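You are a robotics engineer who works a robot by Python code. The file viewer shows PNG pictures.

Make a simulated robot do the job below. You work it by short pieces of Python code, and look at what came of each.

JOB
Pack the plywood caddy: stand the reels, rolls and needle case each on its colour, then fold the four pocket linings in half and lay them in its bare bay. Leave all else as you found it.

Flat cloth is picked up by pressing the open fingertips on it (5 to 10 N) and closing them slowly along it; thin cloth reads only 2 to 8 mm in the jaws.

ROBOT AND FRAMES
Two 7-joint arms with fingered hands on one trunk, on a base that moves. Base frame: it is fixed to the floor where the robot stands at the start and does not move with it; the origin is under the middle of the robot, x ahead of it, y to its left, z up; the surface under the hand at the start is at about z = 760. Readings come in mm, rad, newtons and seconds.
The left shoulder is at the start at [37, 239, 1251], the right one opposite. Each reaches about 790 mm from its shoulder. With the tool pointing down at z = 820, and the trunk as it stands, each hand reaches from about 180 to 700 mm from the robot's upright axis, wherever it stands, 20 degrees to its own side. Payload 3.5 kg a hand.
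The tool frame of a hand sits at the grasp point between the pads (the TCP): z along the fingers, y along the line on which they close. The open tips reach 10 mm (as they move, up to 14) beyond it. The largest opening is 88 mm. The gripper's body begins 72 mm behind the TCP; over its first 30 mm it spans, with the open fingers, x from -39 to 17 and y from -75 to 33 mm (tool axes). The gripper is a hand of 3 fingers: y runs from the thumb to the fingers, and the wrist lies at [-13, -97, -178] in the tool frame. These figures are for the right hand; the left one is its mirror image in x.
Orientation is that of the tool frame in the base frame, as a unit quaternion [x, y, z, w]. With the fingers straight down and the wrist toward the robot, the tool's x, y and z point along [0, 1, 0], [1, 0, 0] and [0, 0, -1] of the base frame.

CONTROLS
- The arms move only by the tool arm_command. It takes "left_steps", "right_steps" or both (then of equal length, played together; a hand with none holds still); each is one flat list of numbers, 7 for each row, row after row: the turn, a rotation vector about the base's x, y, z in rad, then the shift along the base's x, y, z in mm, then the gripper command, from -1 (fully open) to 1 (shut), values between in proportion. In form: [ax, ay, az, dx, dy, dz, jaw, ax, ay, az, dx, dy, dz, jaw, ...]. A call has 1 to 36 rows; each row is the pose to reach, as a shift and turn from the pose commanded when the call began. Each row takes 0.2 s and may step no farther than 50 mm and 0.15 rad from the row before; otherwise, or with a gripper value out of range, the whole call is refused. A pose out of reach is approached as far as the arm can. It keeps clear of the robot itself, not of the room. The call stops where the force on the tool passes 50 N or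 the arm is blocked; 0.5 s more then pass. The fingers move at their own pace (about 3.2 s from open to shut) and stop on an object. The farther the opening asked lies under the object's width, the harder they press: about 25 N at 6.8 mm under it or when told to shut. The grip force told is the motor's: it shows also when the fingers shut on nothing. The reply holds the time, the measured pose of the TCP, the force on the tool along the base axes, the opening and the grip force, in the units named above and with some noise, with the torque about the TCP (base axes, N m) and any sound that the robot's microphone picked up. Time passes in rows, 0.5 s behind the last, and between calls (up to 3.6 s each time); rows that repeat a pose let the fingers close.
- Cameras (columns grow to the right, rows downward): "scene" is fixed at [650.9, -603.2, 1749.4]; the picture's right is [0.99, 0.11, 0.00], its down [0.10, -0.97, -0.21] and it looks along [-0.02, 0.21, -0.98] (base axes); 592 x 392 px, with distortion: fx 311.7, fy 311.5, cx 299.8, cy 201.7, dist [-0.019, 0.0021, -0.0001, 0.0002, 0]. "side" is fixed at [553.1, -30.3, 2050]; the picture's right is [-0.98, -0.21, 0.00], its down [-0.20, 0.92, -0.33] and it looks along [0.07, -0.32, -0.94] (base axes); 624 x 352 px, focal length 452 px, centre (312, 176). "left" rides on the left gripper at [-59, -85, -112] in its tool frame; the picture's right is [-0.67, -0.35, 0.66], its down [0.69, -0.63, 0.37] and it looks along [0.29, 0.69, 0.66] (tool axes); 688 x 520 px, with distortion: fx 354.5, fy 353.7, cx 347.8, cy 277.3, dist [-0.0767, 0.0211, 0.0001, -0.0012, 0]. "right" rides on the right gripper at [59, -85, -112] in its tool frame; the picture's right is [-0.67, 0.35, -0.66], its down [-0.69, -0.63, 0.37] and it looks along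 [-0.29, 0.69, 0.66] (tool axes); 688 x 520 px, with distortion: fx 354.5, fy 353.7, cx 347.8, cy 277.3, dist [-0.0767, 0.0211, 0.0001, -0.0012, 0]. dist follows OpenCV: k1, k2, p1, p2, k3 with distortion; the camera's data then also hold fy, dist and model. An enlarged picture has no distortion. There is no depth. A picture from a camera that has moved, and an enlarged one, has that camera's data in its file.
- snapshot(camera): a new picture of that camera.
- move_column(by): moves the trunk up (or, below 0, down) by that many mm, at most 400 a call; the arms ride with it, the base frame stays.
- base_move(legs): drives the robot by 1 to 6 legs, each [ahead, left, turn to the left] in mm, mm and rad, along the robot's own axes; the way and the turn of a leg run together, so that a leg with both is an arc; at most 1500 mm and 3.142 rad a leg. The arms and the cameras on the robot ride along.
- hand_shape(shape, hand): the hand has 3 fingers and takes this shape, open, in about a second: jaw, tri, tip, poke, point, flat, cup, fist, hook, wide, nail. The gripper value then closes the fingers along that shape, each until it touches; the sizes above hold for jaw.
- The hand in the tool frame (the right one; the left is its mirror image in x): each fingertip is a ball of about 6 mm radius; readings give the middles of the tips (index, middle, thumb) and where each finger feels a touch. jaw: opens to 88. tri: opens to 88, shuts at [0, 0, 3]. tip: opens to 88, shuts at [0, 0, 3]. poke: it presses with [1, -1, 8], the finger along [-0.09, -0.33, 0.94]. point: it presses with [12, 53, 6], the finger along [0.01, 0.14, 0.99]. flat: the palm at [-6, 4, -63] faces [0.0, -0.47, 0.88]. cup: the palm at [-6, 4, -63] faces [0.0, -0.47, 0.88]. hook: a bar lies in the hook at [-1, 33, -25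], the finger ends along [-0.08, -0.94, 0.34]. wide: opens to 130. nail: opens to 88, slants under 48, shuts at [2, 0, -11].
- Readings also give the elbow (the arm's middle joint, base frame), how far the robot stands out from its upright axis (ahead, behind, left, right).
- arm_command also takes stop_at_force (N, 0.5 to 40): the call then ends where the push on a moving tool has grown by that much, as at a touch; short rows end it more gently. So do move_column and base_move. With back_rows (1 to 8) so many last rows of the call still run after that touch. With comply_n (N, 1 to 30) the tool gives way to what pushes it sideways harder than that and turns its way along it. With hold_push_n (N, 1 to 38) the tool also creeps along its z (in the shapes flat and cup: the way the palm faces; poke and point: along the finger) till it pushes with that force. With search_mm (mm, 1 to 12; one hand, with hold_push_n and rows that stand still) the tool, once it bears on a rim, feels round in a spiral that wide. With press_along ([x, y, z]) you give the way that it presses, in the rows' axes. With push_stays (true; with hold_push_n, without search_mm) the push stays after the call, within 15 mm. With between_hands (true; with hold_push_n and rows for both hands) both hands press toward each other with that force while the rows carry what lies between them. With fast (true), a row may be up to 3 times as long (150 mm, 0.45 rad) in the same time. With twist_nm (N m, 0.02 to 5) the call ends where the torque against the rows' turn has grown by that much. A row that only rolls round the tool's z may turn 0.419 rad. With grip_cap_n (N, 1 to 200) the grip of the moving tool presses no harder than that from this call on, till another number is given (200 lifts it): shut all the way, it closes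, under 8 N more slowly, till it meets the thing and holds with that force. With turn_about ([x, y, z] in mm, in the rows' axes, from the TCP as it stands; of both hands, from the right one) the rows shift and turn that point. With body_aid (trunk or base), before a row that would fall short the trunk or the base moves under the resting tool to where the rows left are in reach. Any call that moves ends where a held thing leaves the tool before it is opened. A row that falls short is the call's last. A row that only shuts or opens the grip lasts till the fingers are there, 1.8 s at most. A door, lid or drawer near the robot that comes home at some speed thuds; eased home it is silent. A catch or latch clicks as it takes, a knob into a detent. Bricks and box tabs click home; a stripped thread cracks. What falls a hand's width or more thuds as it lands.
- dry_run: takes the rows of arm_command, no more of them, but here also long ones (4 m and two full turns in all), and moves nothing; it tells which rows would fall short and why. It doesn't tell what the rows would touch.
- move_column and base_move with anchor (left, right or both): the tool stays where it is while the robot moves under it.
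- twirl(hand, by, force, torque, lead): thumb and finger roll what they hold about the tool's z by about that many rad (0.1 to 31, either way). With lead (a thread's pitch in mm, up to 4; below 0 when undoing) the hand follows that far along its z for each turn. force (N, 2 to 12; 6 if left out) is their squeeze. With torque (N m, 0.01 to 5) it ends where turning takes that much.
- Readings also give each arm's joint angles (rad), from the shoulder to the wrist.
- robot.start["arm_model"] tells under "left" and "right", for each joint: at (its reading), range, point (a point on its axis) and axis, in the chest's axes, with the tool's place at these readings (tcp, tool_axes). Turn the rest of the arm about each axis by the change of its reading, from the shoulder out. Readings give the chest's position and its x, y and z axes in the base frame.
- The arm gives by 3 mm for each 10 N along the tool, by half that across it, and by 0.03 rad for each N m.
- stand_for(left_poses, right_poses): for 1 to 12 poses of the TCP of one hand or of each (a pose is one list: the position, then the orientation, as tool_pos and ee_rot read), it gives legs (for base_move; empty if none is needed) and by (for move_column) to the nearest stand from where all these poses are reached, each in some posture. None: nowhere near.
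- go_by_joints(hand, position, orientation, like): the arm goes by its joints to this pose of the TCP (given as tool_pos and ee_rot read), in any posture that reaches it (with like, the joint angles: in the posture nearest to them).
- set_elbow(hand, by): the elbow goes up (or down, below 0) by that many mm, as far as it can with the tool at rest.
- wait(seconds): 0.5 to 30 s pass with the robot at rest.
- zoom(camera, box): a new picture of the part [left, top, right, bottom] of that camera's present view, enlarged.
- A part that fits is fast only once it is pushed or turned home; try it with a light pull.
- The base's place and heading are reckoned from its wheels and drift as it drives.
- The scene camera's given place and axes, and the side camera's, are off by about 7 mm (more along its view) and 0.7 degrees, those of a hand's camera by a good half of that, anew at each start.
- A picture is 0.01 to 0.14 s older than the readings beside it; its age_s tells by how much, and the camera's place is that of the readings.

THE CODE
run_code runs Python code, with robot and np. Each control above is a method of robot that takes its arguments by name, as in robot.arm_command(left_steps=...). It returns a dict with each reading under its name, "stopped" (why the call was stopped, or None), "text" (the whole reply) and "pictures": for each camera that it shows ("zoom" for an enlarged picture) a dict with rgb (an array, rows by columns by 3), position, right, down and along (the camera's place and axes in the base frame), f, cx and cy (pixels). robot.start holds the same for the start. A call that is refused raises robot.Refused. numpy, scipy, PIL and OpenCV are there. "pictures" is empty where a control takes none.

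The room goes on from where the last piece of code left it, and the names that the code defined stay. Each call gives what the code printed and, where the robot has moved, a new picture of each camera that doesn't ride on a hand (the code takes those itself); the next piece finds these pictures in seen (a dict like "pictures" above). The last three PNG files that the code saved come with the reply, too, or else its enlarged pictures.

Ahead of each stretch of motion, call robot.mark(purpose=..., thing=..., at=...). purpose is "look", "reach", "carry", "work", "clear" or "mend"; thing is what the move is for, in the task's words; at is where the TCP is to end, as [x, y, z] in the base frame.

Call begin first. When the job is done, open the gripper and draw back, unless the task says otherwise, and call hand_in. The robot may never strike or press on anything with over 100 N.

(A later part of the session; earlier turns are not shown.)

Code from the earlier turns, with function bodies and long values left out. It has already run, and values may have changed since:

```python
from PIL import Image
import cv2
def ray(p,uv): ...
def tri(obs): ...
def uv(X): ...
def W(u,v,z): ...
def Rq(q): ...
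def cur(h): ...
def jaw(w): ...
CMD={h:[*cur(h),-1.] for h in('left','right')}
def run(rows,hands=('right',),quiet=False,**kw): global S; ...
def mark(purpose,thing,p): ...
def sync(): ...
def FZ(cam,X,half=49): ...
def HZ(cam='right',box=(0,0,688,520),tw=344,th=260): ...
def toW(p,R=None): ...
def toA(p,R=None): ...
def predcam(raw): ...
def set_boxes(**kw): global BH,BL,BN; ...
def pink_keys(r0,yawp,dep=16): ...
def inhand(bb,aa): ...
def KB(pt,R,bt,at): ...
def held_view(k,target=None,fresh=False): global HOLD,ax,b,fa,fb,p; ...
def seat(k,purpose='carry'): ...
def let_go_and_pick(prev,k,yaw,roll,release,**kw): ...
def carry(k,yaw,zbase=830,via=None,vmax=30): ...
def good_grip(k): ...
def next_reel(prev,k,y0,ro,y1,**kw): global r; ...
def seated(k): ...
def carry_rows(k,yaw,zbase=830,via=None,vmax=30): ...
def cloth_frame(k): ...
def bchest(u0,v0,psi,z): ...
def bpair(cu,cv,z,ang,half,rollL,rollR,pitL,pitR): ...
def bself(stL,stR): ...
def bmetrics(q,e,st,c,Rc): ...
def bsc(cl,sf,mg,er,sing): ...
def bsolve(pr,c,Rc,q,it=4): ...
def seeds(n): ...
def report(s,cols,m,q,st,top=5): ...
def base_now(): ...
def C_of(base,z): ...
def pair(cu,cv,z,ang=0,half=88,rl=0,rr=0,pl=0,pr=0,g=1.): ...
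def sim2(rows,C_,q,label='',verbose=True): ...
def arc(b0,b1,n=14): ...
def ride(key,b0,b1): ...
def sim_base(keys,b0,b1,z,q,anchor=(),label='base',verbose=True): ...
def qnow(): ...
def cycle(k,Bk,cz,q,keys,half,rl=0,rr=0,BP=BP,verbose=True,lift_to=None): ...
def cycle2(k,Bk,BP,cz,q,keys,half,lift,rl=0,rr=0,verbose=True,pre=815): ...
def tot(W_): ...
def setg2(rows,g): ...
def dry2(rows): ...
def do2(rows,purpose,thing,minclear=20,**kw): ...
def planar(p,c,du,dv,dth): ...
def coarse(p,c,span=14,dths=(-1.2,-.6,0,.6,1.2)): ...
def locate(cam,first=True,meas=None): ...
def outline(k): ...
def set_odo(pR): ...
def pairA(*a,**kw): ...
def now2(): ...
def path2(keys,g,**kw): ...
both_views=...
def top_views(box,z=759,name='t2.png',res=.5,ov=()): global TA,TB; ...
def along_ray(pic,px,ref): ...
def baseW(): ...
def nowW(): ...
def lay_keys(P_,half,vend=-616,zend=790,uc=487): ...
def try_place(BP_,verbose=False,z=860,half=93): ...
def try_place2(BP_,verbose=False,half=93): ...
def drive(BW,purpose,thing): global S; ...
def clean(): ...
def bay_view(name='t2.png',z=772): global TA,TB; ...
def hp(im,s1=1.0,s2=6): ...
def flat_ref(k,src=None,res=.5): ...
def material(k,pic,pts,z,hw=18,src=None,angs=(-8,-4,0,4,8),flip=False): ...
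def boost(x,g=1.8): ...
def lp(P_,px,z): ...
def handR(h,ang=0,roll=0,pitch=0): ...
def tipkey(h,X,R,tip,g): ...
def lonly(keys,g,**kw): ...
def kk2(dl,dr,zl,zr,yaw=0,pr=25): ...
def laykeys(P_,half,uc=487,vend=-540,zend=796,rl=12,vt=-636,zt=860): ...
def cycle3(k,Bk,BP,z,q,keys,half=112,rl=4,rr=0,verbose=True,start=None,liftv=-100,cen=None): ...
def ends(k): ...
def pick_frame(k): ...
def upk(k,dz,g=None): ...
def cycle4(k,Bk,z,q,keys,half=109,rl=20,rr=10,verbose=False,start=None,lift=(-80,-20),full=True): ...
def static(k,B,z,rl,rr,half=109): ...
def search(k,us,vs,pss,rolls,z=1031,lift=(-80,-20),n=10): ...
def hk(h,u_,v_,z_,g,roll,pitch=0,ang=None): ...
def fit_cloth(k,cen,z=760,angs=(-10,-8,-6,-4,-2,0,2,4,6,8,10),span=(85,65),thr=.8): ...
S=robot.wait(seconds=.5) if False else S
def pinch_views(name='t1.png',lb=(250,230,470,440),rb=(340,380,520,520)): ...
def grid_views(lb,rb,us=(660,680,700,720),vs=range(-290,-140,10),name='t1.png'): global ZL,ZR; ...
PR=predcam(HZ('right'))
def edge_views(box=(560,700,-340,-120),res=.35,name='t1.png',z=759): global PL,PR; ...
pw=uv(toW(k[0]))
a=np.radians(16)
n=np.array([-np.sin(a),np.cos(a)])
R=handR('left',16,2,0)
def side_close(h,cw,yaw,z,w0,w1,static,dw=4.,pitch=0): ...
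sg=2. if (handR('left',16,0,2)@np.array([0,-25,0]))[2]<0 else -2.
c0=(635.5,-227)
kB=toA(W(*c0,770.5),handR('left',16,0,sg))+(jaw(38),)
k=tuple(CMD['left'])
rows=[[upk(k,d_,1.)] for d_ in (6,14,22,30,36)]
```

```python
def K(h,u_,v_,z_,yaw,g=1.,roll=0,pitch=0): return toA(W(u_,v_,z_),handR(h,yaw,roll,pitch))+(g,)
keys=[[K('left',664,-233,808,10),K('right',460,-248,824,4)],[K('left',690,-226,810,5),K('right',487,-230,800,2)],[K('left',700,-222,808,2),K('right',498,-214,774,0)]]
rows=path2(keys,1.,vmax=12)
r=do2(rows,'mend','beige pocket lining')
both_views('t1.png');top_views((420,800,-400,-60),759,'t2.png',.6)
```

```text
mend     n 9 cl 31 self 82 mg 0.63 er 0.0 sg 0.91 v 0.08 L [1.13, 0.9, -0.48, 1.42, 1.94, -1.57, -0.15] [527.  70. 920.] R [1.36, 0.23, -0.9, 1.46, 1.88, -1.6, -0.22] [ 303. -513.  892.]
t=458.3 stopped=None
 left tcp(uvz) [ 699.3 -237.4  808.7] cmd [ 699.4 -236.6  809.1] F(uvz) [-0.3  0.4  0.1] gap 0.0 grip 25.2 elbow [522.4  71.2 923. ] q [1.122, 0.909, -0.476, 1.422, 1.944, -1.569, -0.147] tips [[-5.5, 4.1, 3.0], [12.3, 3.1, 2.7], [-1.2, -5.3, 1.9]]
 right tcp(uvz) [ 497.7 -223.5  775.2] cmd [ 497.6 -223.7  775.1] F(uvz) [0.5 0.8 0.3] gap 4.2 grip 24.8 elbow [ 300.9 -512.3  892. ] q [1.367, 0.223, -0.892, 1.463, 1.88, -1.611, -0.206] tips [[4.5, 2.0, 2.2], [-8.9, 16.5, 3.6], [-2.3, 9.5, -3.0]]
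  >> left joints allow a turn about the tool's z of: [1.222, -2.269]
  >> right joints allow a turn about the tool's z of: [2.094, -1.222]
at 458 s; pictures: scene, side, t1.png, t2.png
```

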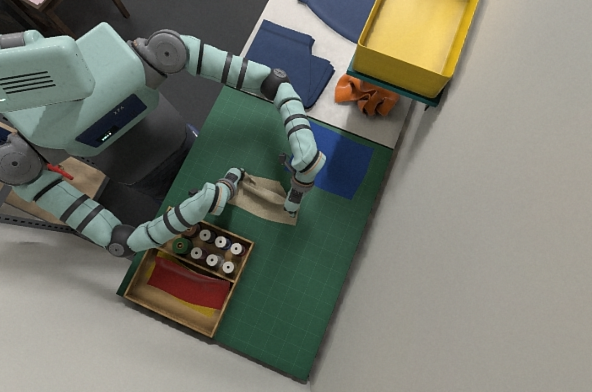

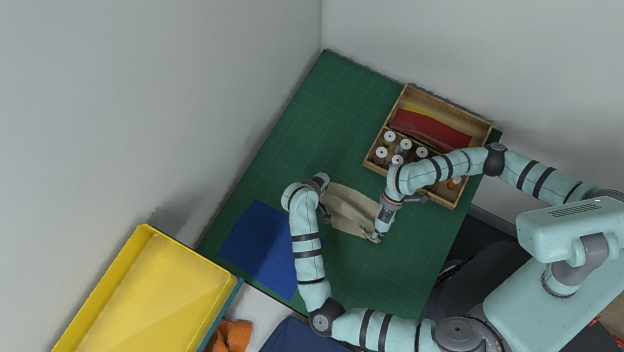

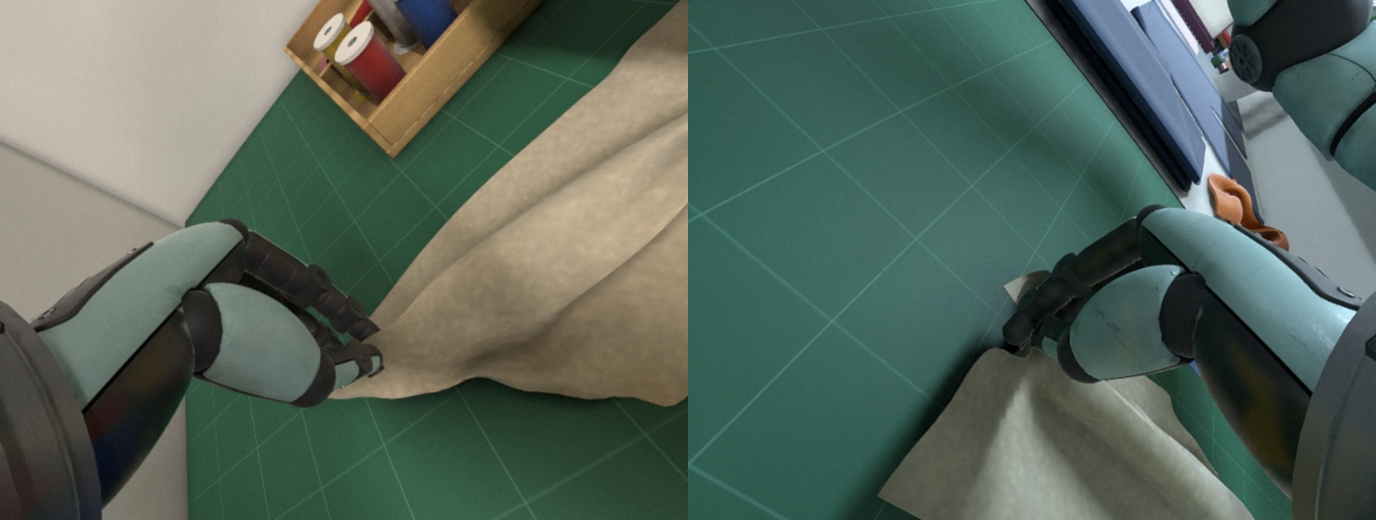

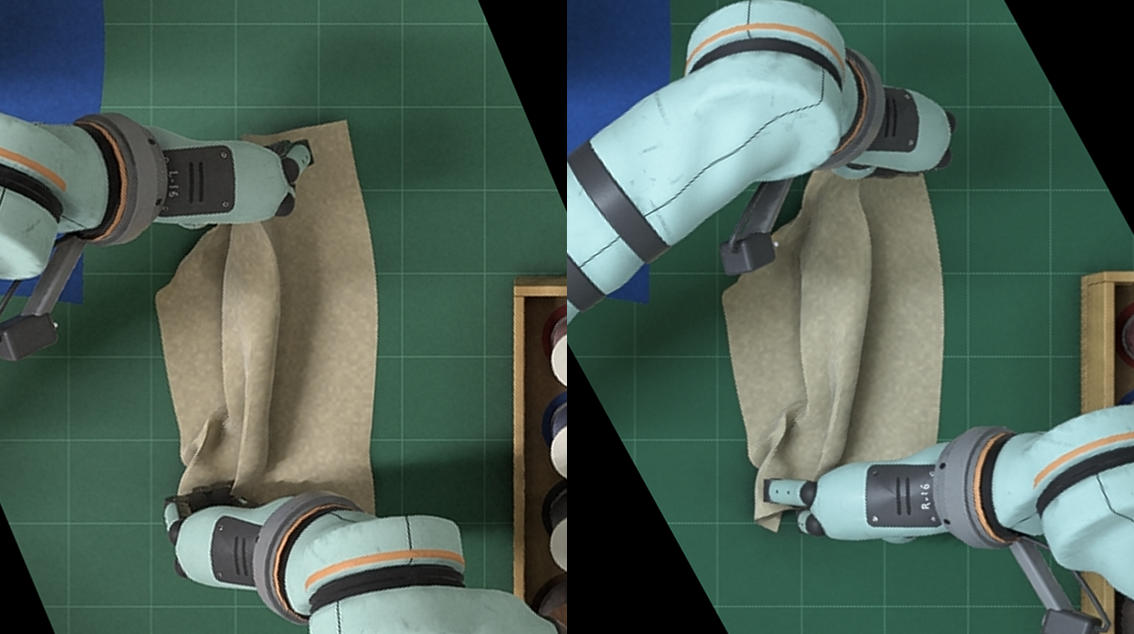

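```python
grid_views((290,290,450,430),(170,230,520,520),us=(480,500,520,540),vs=range(-290,-150,10))
edge_views((440,600,-320,-120),name='t0.png')
PS=FZ('scene',W(570,-240,759),85)
for x in material('beige',PS,[(u_,v_) for u_ in (530,560,590,620,650) for v_ in (-175,-250,-265)],760,hw=14,angs=(-12,-8,-4,0,4,8,12)): 
    if x[2]>.7: print(x)
for x in material('beige',PR,[(u_,v_) for u_ in (505,520,535) for v_ in (-250,-265)],762,hw=14,angs=(-12,-8,-4,0,4,8,12)): 
    if x[2]>.6: print('R',x)
```

```text
(530, -250, 0.82, -74.5, -64.5, 0.0)
(530, -265, 0.76, -74.5, -81.0, -4.0)
(560, -175, 0.83, -23.5, 87.5, -12.0)
(560, -250, 0.75, -44.5, -66.5, -4.0)
(560, -265, 0.9, -45.0, -81.5, -4.0)
(590, -175, 0.86, 6.0, 80.5, -12.0)
(590, -265, 0.93, -15.0, -83.0, -4.0)
(620, -265, 0.93, 15.0, -84.5, -4.0)
(650, -250, 0.71, 46.5, -71.5, -4.0)
(650, -265, 0.83, 45.5, -86.5, -4.0)
R (520, -250, 0.8, -111.5, 71.0, 4.0)
R (520, -265, 0.91, 64.5, -94.0, -12.0)
R (535, -250, 0.71, -67.5, -64.0, -4.0)
R (535, -265, 0.88, 61.5, -97.5, -12.0)
at 458 s; pictures: t1.png, t0.png
```

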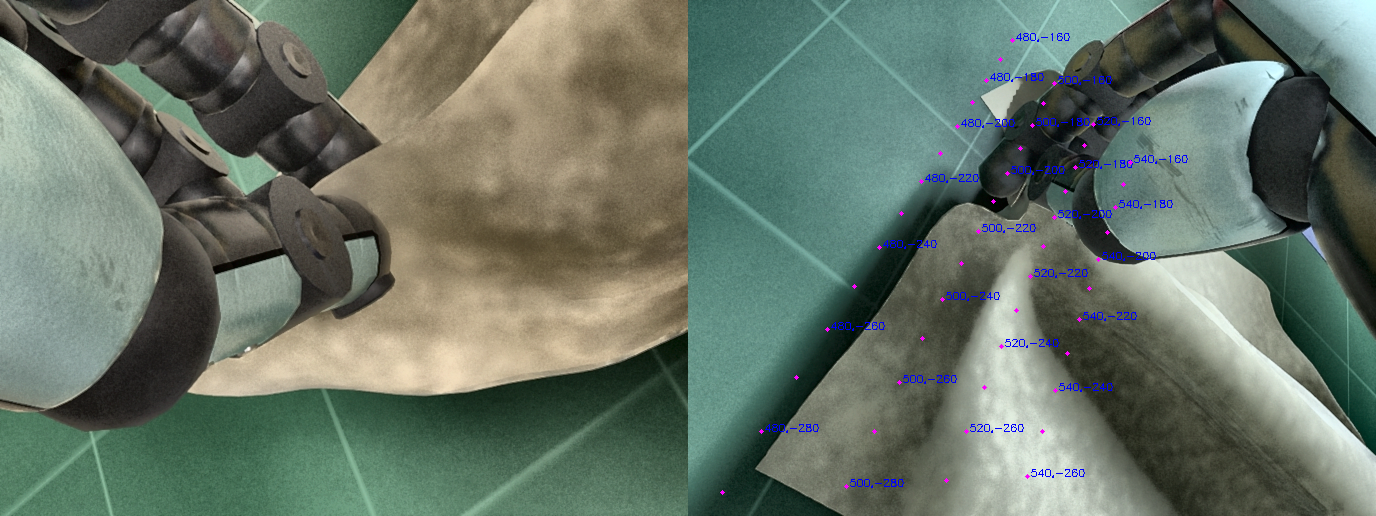

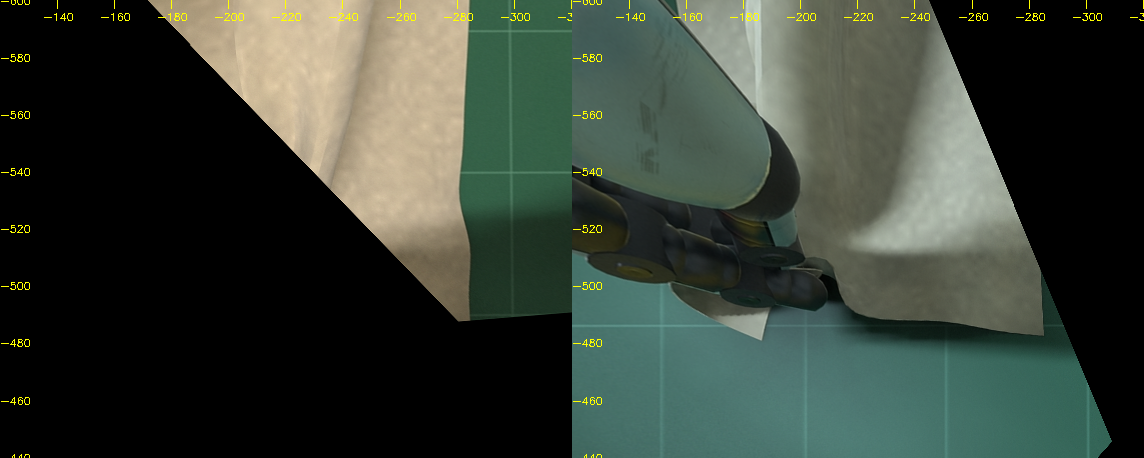

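```python
k0=K('right',498,-214,775,0,jaw(16));k1=K('right',498,-215,776,0,jaw(16))
mark('mend','beige pocket lining',k1[0])
r=run([[k0],[k1],[k1],[k1]],('right',))
a=robot.zoom(camera='right',box=[230,250,450,470])['pictures']['zoom']['rgb'];b_=robot.zoom(camera='right',box=[150,230,500,520])['pictures']['zoom']['rgb']
Image.fromarray(np.hstack([a,b_])).save('t1.png')
edge_views((440,600,-320,-120),name='t0.png');top_views((440,600,-320,-120),759,'t2.png',.33)
```

```text
t=459.2 stopped=None
 right tcp(uvz) [ 497.9 -224.8  776.7] cmd [ 497.6 -224.7  777.1] F(uvz) [ 0.8  0.4 -0.4] gap 16.4 grip 0.0 elbow [ 300.3 -513.6  893. ] q [1.368, 0.229, -0.89, 1.466, 1.885, -1.613, -0.202] tips [[5.2, 16.1, 3.4], [-9.2, 14.0, 2.9], [0.9, -16.8, 3.0]]
  >> left_mean force: [-0.22, 0.53, 0.05]
  >> right_mean force: [0.93, 0.2, -0.19]
  >> right joints allow a turn about the tool's z of: [2.094, -1.222]
at 464 s; pictures: scene, side, t1.png, t0.png, t2.png
```

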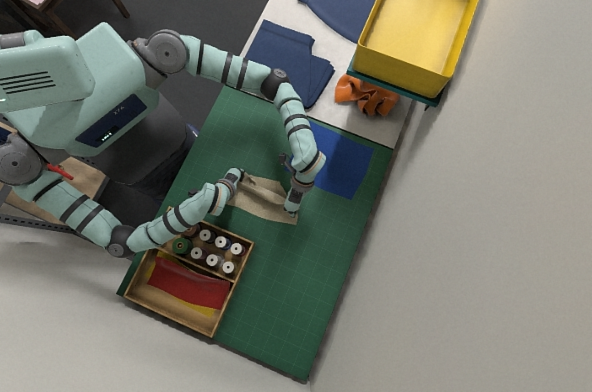

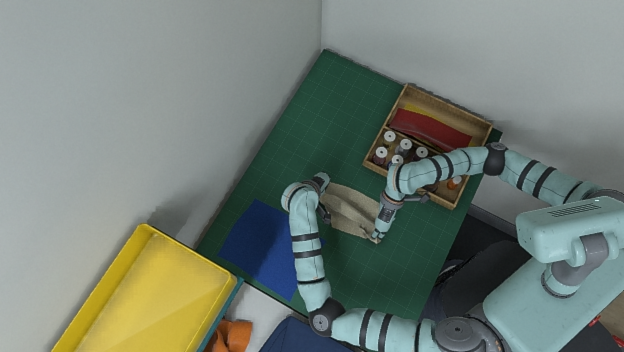

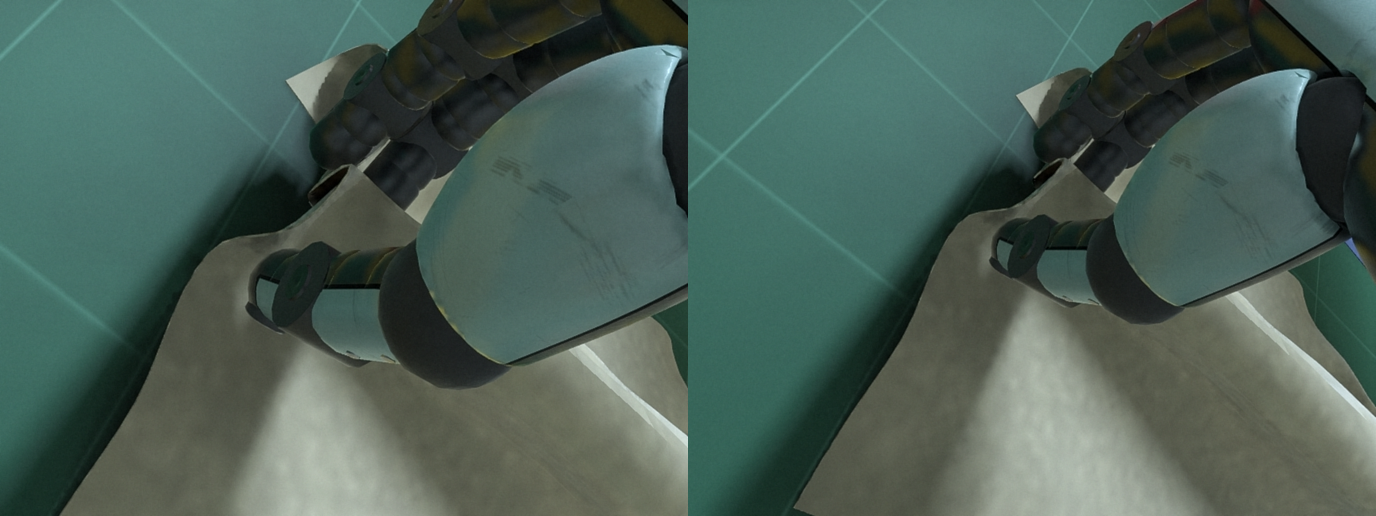

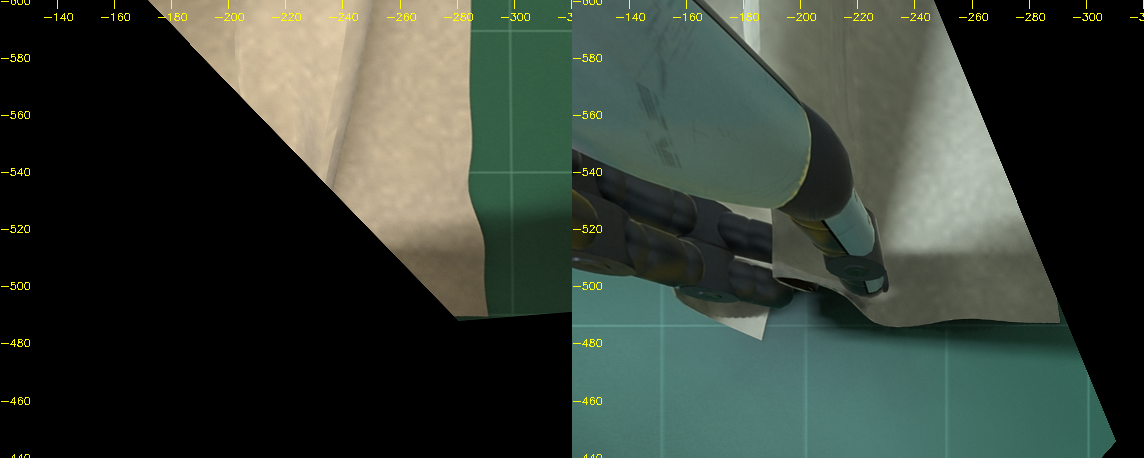

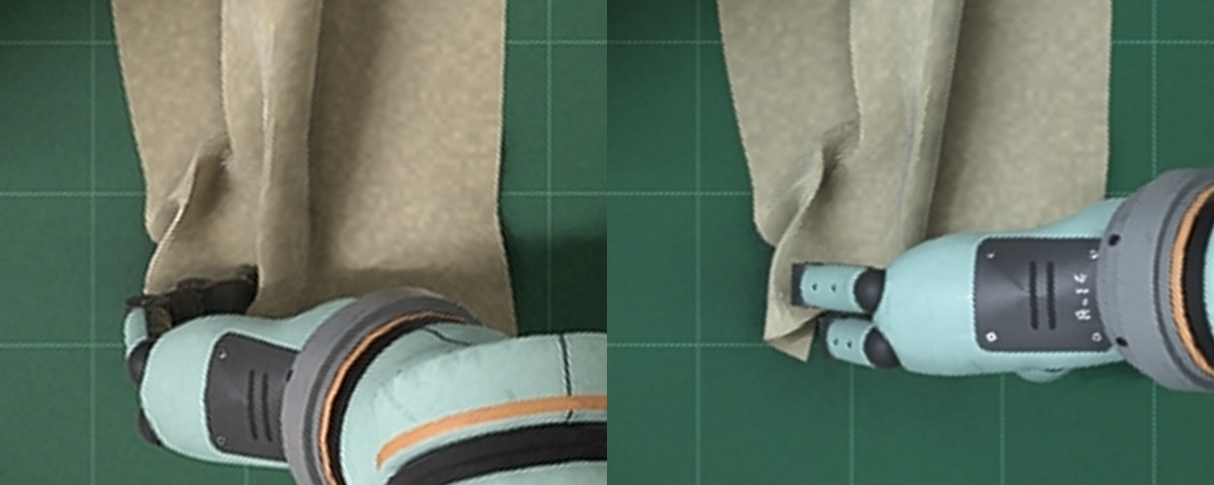

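```python
sg=2. if (handR('right',0,0,2)@np.array([0,-25,0]))[2]<0 else -2.;print(sg)
c0=(503,-214.5)
kA=K('right',503,-214.5,777,0,jaw(16),0,sg);kB=K('right',*c0,770.5,0,jaw(16),0,sg)
mark('mend','beige pocket lining',kB[0])
r=run([[kA],[kB]],('right',),quiet=True)
rows=[[kB]]*3+side_close('right',c0,0,770.5,16,4,+1,pitch=sg)
rows+=[[upk(rows[-1][0],0,1.)]]*2
r=run(rows,('right',),hold_push_n=6)
print(uv(toW(cur('right')[0])))
a=robot.zoom(camera='right',box=[230,250,450,470])['pictures']['zoom']['rgb'];b_=robot.zoom(camera='right',box=[150,230,500,520])['pictures']['zoom']['rgb']
Image.fromarray(np.hstack([a,b_])).save('t1.png')
edge_views((440,600,-320,-120),name='t0.png');top_views((440,600,-320,-120),759,'t2.png',.33)
```

```text
-2.0
t=467.6 stopped=None
 right tcp(uvz) [ 502.7 -218.6  768.3] cmd [ 502.7 -218.6  768.3] F(uvz) [ 1.7 -2.1  5.9] gap 7.3 grip 24.7 elbow [ 299.2 -506.6  886. ] q [1.347, 0.202, -0.881, 1.424, 1.869, -1.585, -0.257] tips [[9.0, 5.1, 1.0], [-8.6, 8.8, 1.0], [-1.0, -0.9, -1.3]]
  >> left_mean force: [-0.64, 0.08, 0.38]
  >> right_mean force: [0.54, -2.34, 5.78]
  >> right joints allow a turn about the tool's z of: [2.269, -1.047]
[ 503.  -208.8  767.2]
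at 469 s; pictures: scene, side, t1.png, t0.png, t2.png
```

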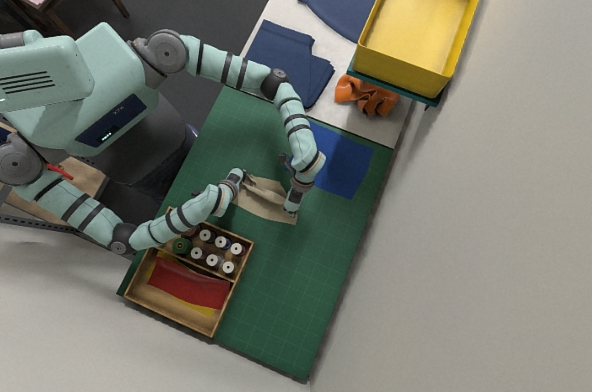

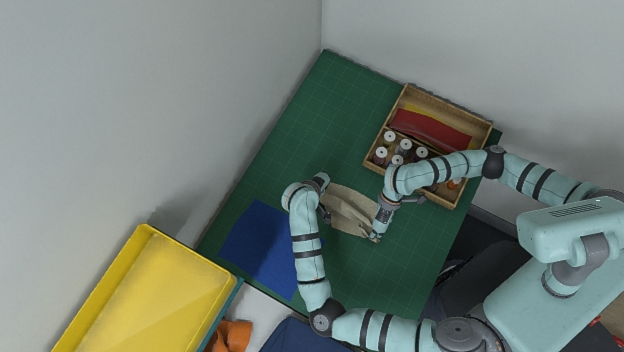

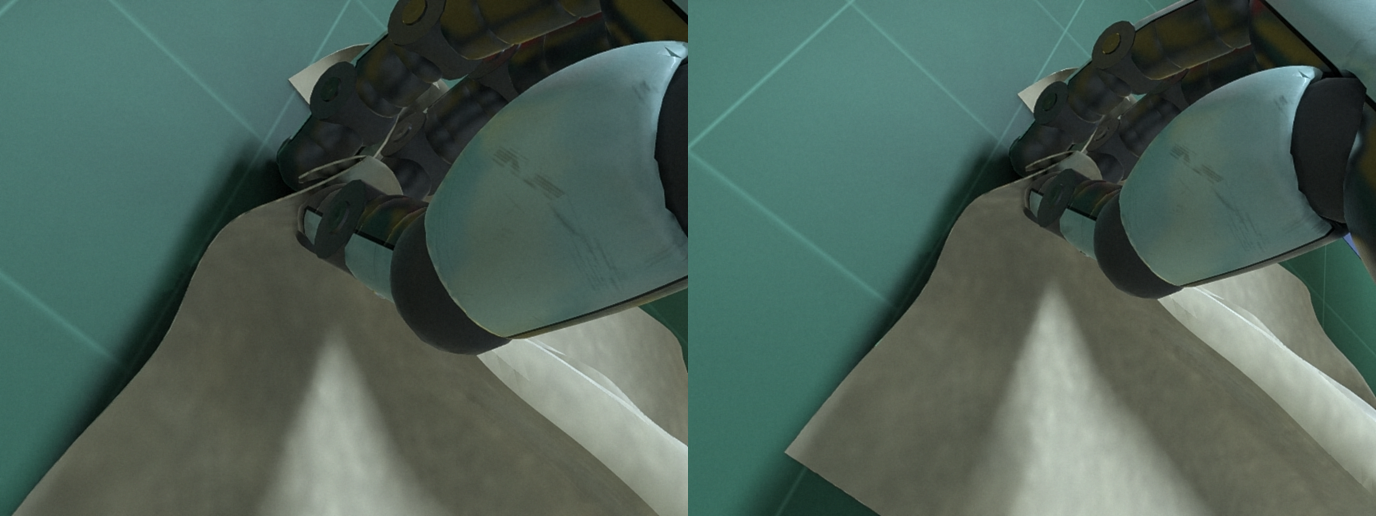

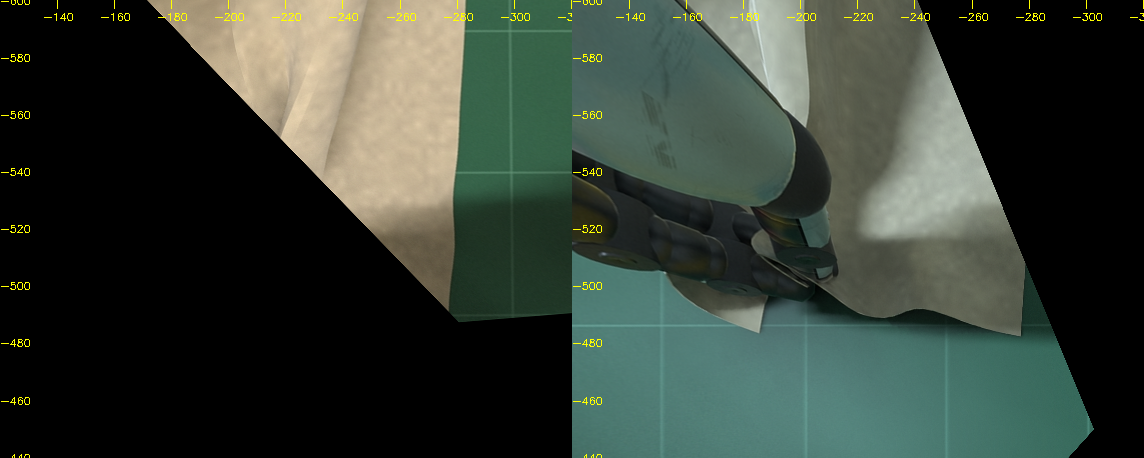

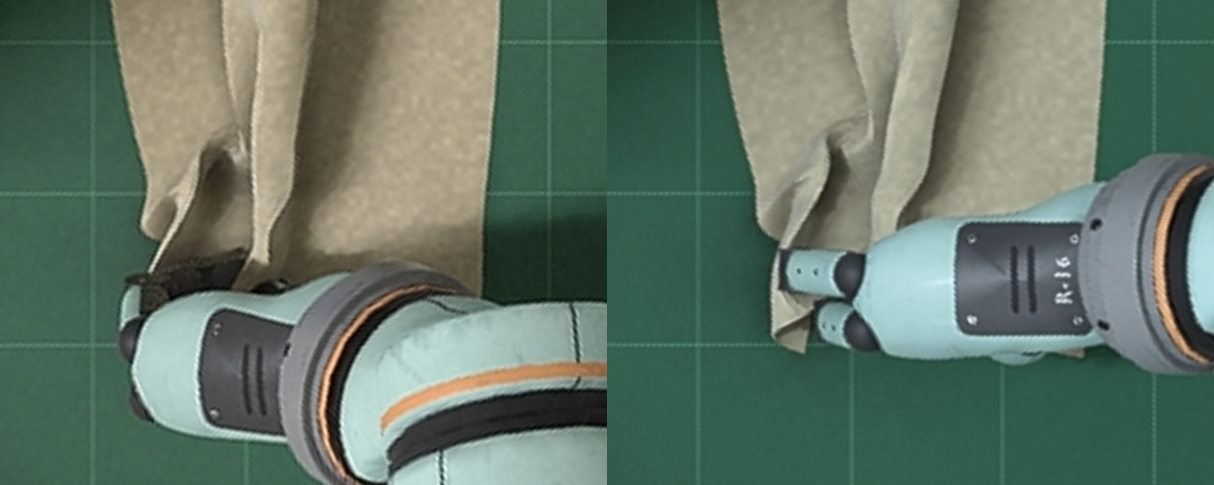

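```python
keys=[[K('left',700,-222,812,2),K('right',500,-211,790,0)],[K('left',697,-223,835,1),K('right',491,-218,830,0)],[K('left',680,-226,890,0,1,6,0),K('right',472,-226,890,0,1,2,3)]]
rows=path2(keys,1.,vmax=16)
r=do2(rows,'carry','beige pocket lining');sync()
print([uv(k_[0]) for k_ in nowW()])
both_views('t1.png');top_views((420,800,-400,-60),850,'t2.png',.6)
```

```text
carry    n 9 cl 29 self 104 mg 0.62 er 0.0 sg 0.87 v 0.05 L [1.23, 1.0, -0.48, 1.6, 1.99, -1.64, 0.01] [536.  82. 959.] R [1.58, 0.36, -0.85, 1.67, 2.09, -1.73, 0.07] [ 322. -541.  966.]
t=471.5 stopped=None
 left tcp(uvz) [ 679.1 -240.2  891.2] cmd [ 679.3 -240.2  891.1] F(uvz) [-1.8  0.1 -0.7] gap 0.0 grip 25.3 elbow [531.4  83.3 963. ] q [1.225, 1.018, -0.478, 1.606, 2.0, -1.639, 0.009] tips [[-5.5, 4.1, 3.0], [10.6, 2.5, 3.2], [-1.8, -6.0, 2.2]]
 right tcp(uvz) [ 471.1 -234.5  888.4] cmd [ 471.3 -235.1  891.1] F(uvz) [ 2.1 -0.5  0.1] gap 5.9 grip 24.8 elbow [ 319.  -541.4  969. ] q [1.595, 0.361, -0.867, 1.667, 2.094, -1.709, 0.059] tips [[4.1, 6.0, 2.4], [-9.8, 9.0, 2.7], [-1.5, -2.2, -0.8]]
  >> left joints allow a turn about the tool's z of: [1.222, -2.094]
  >> right joints allow a turn about the tool's z of: [2.269, -1.047]
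[array([ 679.9, -226. ,  890.1]), array([ 471.8, -225.4,  887.3])]
at 472 s; pictures: scene, side, t1.png, t2.png
```

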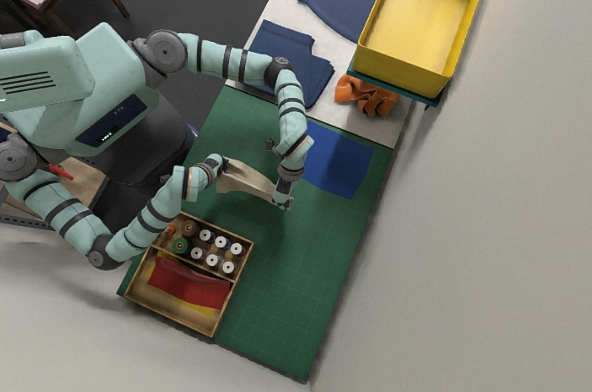

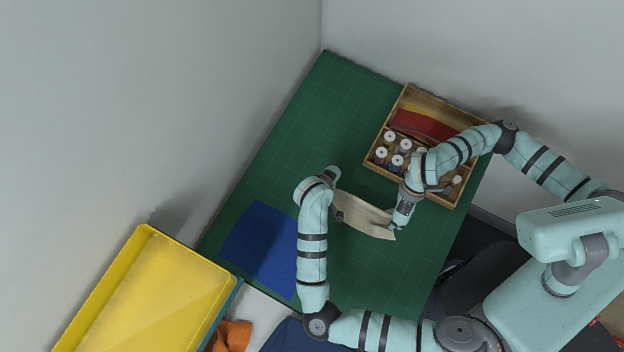

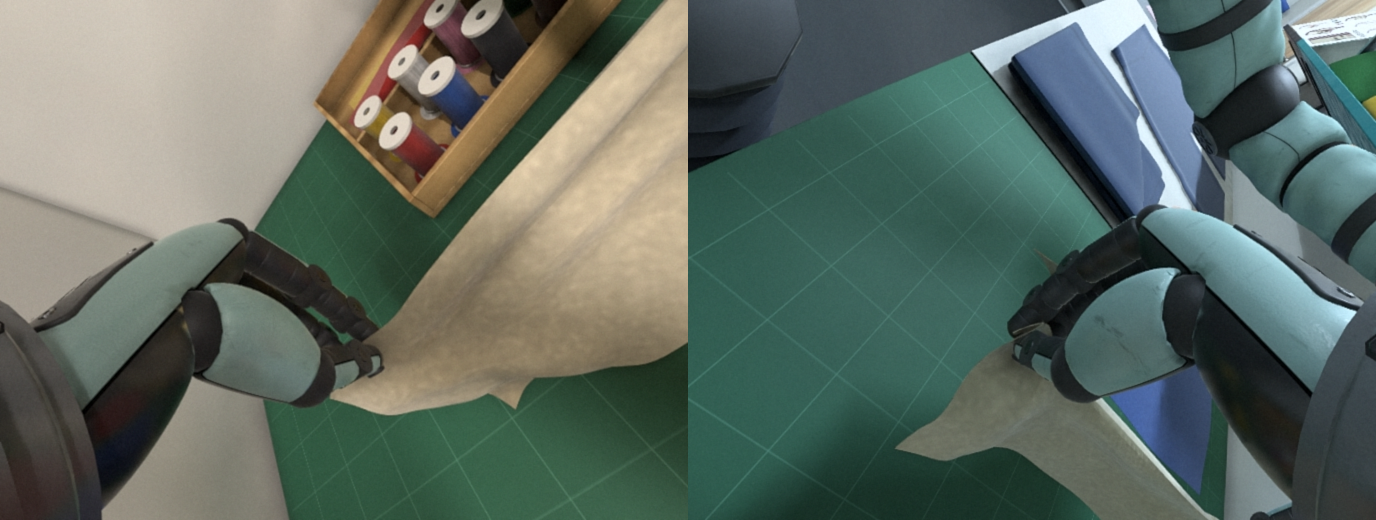

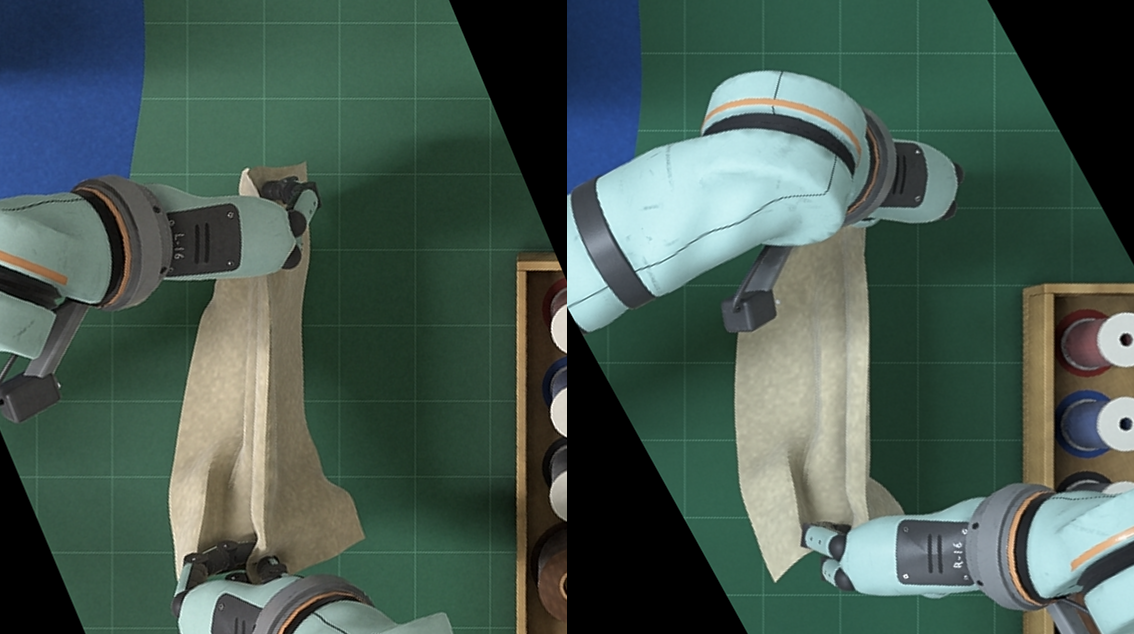

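```python
PL=predcam(HZ('left'));PR=predcam(HZ('right'));SD=FZ('side',W(580,-226,860),70);SC=FZ('scene',W(580,-226,860),62)
Image.fromarray(cv2.resize(PL['rgb'],(1200,int(1200*520/688)))).save('t0.png')
Image.fromarray(cv2.resize(PR['rgb'],(1200,int(1200*520/688)))).save('t1.png')
print(SD['rgb'].shape,SC['rgb'].shape)
o=np.zeros((394,1216,3),np.uint8);o[:SD['rgb'].shape[0],:624]=SD['rgb'];o[:SC['rgb'].shape[0],624:]=SC['rgb'];Image.fromarray(o).save('t2.png')
```

```text
(352, 624, 3) (393, 592, 3)
at 472 s; pictures: t0.png, t1.png, t2.png
```

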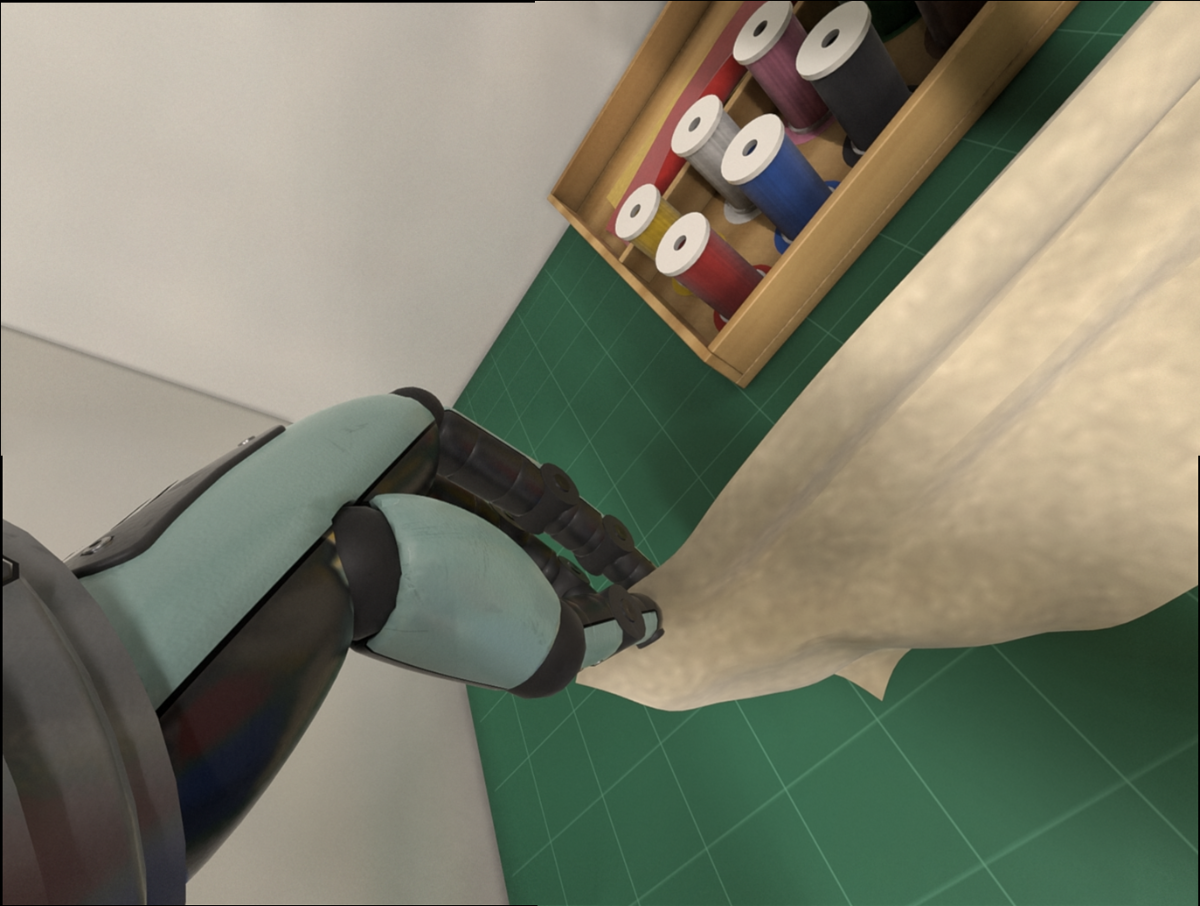

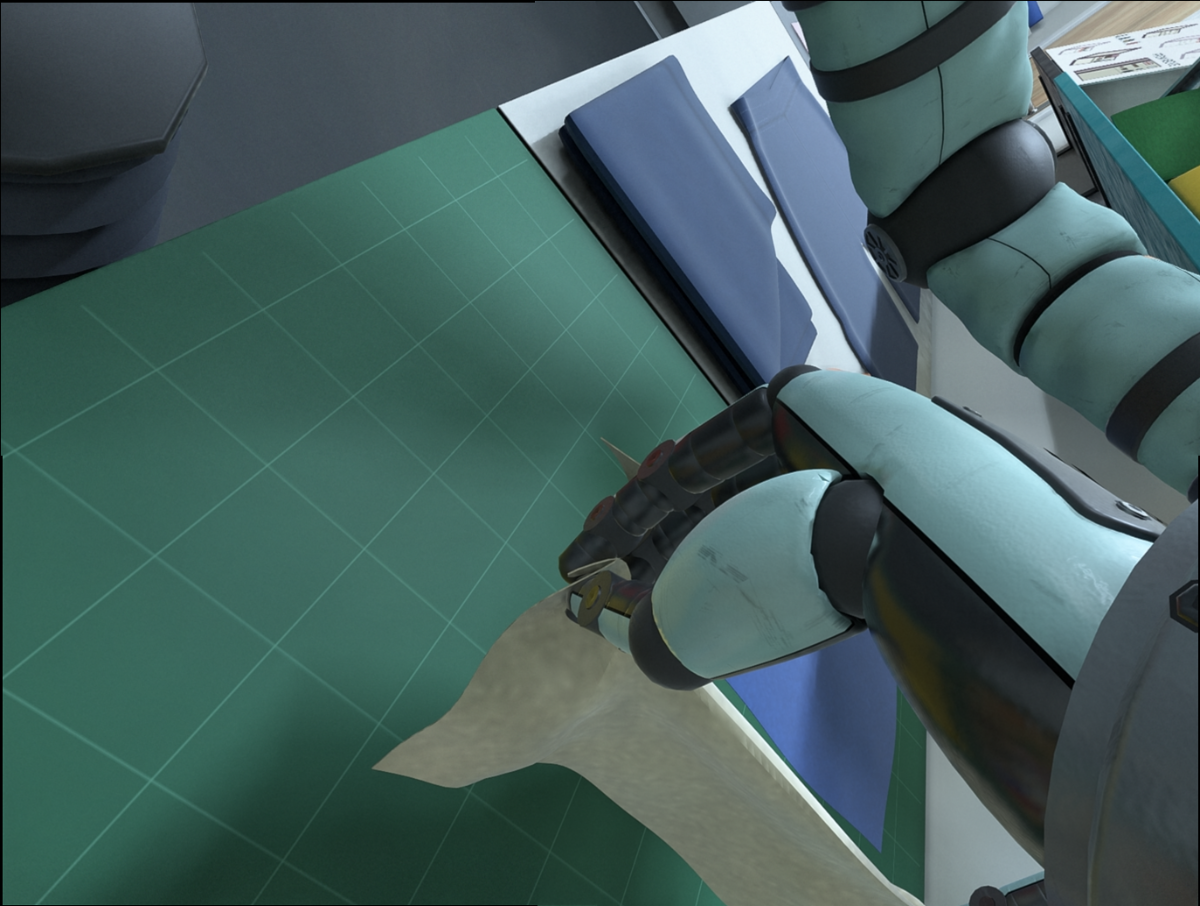

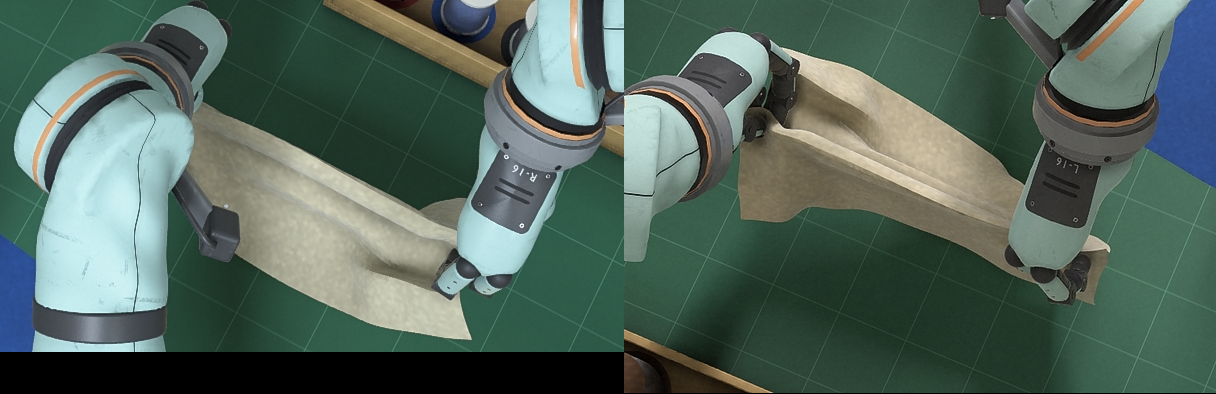

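```python
s_=1373/1200
def rayuv(P_,px,ds,s=1.):
    d=ray(P_,[px[0]*s,px[1]*s])[0];o=np.array(P_['position']);return [uv(o+d*t).round(0).tolist() for t in ds]
print('L cam',uv(PL['position']),'R cam',uv(PR['position']))
for px in [(883,700),(835,675),(670,712),(577,682),(910,650),(1110,628),(1199,585)]:
    print(px,rayuv(PL,px,(130,150,170,190,210,230),s_))
# near corners
A_,e=tri([(PR,[602*s_,438*s_]),(SD,[471,339])]);print('+v near',uv(A_),e)
B_,e=tri([(PR,[373*s_,768*s_]),(SC,[742-624,219])]);print('-v near',uv(B_),e)
C_,e=tri([(PL,[577*s_,682*s_]),(SC,[1110-624,250])]);print('far crest',uv(C_),e)
print('-v far',rayuv(SC,(1095-624,305),(900,930,960,990)))
pw,Rw=toW(*cur('right'));print(np.linalg.norm(A_-pw),np.linalg.norm(B_-pw))
```

```text
L cam [ 608.9 -141.4  995.4] R cam [ 409.9 -305.1 1000.5]
(883, 700) [[646.0, -173.0, 875.0], [651.0, -178.0, 856.0], [657.0, -183.0, 838.0], [663.0, -188.0, 819.0], [668.0, -193.0, 801.0], [674.0, -197.0, 782.0]]
(835, 675) [[649.0, -181.0, 878.0], [656.0, -187.0, 860.0], [662.0, -193.0, 842.0], [668.0, -199.0, 824.0], [674.0, -205.0, 806.0], [680.0, -211.0, 788.0]]
(670, 712) [[677.0, -190.0, 896.0], [688.0, -197.0, 881.0], [699.0, -205.0, 866.0], [709.0, -212.0, 850.0], [720.0, -219.0, 835.0], [730.0, -227.0, 820.0]]
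(577, 682) [[686.0, -202.0, 910.0], [698.0, -211.0, 897.0], [710.0, -220.0, 884.0], [722.0, -230.0, 871.0], [734.0, -239.0, 858.0], [746.0, -248.0, 845.0]]
(910, 650) [[636.0, -177.0, 873.0], [640.0, -183.0, 855.0], [644.0, -189.0, 836.0], [648.0, -194.0, 817.0], [652.0, -200.0, 798.0], [656.0, -205.0, 780.0]]
(1110, 628) [[609.0, -163.0, 867.0], [609.0, -167.0, 848.0], [609.0, -170.0, 828.0], [609.0, -173.0, 808.0], [609.0, -177.0, 788.0], [610.0, -180.0, 769.0]]
(1199, 585) [[596.0, -161.0, 868.0], [594.0, -164.0, 848.0], [592.0, -167.0, 828.0], [590.0, -170.0, 809.0], [588.0, -173.0, 789.0], [586.0, -176.0, 769.0]]
+v near [ 453.5 -176.5  881. ] [0.4915320983547664, 0.49153209835484174]
-v near [ 470.8 -275.8  827.6] [0.06929156499951086, 0.06929156499942508]
far crest [ 703.7 -215.5  890.9] [0.12372817251088955, 0.12372817251082023]
-v far [[707.0, -247.0, 872.0], [704.0, -242.0, 842.0], [701.0, -237.0, 813.0], [698.0, -233.0, 783.0]]
52.60909962556519 78.2059720741397
at 472 s; pictures: none, as the robot has not moved
```

```python
def curve_tri(P1,pts1,s1,P2,poly2,s2):
    poly=np.array(poly2,float)*s2;t=np.linspace(0,len(poly)-1,60*len(poly));D=np.c_[np.interp(t,range(len(poly)),poly[:,0]),np.interp(t,range(len(poly)),poly[:,1])];out=[]
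    for p in pts1:
        best=min(((tri([(P1,np.array(p)*s1),(P2,q)])) for q in D),key=lambda z:z[1][0]);out.append(uv(best[0]).tolist()+[round(best[1][0],1)])
    return out
edgeS=[(471,339),(420,332),(375,324),(350,316),(300,291),(236,259)]
edgeC=[(790-624,50),(820-624,57),(860-624,72),(905-624,96),(950-624,124),(997-624,156),(1008-624,172),(1022-624,181)]
print('+v edge L-scene',curve_tri(PL,[(910,650),(1000,643),(1110,628),(1199,585)],s_,SC,edgeC,1))
print('+v edge side-scene',curve_tri(SD,edgeS[1:],1,SC,edgeC,1))
edgeM=[(742-624,219),(782-624,220),(805-624,208),(830-624,206),(870-624,211),(920-624,229),(965-624,247),(1005-624,272)]
print('-v edge',curve_tri(PR,[(455,787),(545,762),(580,772),(650,830),(722,903)],s_,SC,edgeM,1))
crest=[(765-624,110),(790-624,131),(850-624,155),(930-624,190),(1008-624,226)]
print('crest',curve_tri(PL,[(660,567),(700,520),(780,425),(900,285),(1050,120),(1150,5)],s_,SC,crest+[(1060-624,246)],1))
```

```text
+v edge L-scene [[635.7050049026686, -185.98893396977246, 855.2174109555702, 5.1], [627.3302500169514, -181.5489463655881, 824.1760351222648, 1.4], [609.4456521790113, -174.25656238643865, 802.0890276851846, 0.0], [590.9489276862287, -168.94972483951983, 817.2255389142988, 0.0]]
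+v edge side-scene [[480.5778318038146, -168.303666802637, 870.2153705024886, 0.0], [505.7195319090097, -163.27410264812494, 855.5237490264323, 0.1], [520.9708084783186, -162.61065320223807, 846.1564491711813, 0.1], [554.8086807160902, -164.7673773206065, 833.1877106915539, 0.0], [600.0433665977107, -169.3700300951737, 808.6599465108768, 0.0]]
-v edge [[492.6670659430308, -268.8278547518983, 833.2089970415923, 0.0], [521.5530807475809, -245.06845906897925, 825.3663398865651, 0.0], [541.7026004147483, -237.65459490714233, 818.1202095583883, 0.2], [589.8147395979887, -234.77057889287087, 810.8429771882675, 0.0], [637.7897205378869, -240.0535944436386, 813.8162113981157, 0.0]]
crest [[667.1382222482328, -224.38603344881935, 887.3500686435465, 0.0], [650.7314687133423, -224.916332727909, 887.9457986910694, 0.0], [621.0069299244565, -224.76933916086014, 890.7504571658083, 0.0], [585.4213377419494, -223.99606644115093, 894.32964926143, 0.2], [552.0469817529016, -223.45520296265713, 895.6325871861538, 0.1], [533.1291699558992, -223.435216491938, 896.8778712709342, 0.0]]
at 472 s; pictures: none, as the robot has not moved
```

```python
keys=[[K('left',690,-226,852,0,1,2,0),K('right',484,-226,874,0,1,0,0)],[K('left',657,-226,812,0),K('right',455,-226,858,0)],[K('left',622,-226,782,0),K('right',424,-226,843,0)]]
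rows=path2(keys,1.,vmax=13)
r=do2(rows,'mend','beige pocket lining');sync()
both_views('t1.png');top_views((360,740,-400,-60),759,'t2.png',.6)
```

```text
mend     n12 cl 33 self 100 mg 0.63 er 0.0 sg 0.87 v 0.04 L [0.96, 0.95, -0.5, 1.76, 1.83, -1.47, 0.0] [506. 106. 897.] R [1.42, 0.41, -0.89, 1.88, 1.99, -1.63, 0.1] [ 296. -562.  921.]
t=475.1 stopped=None
 left tcp(uvz) [ 621.1 -239.1  783.3] cmd [ 621.3 -238.7  783.1] F(uvz) [-2.5 -1.5  2.1] gap 0.0 grip 25.1 elbow [500.7 105.5 899. ] q [0.953, 0.956, -0.485, 1.768, 1.829, -1.48, 0.009] tips [[-6.3, 4.0, 3.6], [10.6, 2.5, 3.2], [0.1, -5.4, 1.6]]
 right tcp(uvz) [ 423.8 -233.8  844.4] cmd [ 423.3 -233.9  844.1] F(uvz) [ 3.8 -0.1 -0.2] gap 3.1 grip 25.0 elbow [ 292.4 -560.8  921. ] q [1.417, 0.403, -0.888, 1.873, 1.984, -1.642, 0.11] tips [[7.2, 4.8, 2.4], [-8.5, 8.2, 3.1], [-0.8, -0.9, -0.6]]
  >> left joints allow a turn about the tool's z of: [1.571, -1.92]
  >> right joints allow a turn about the tool's z of: [2.094, -1.222]
at 476 s; pictures: scene, side, t1.png, t2.png
```

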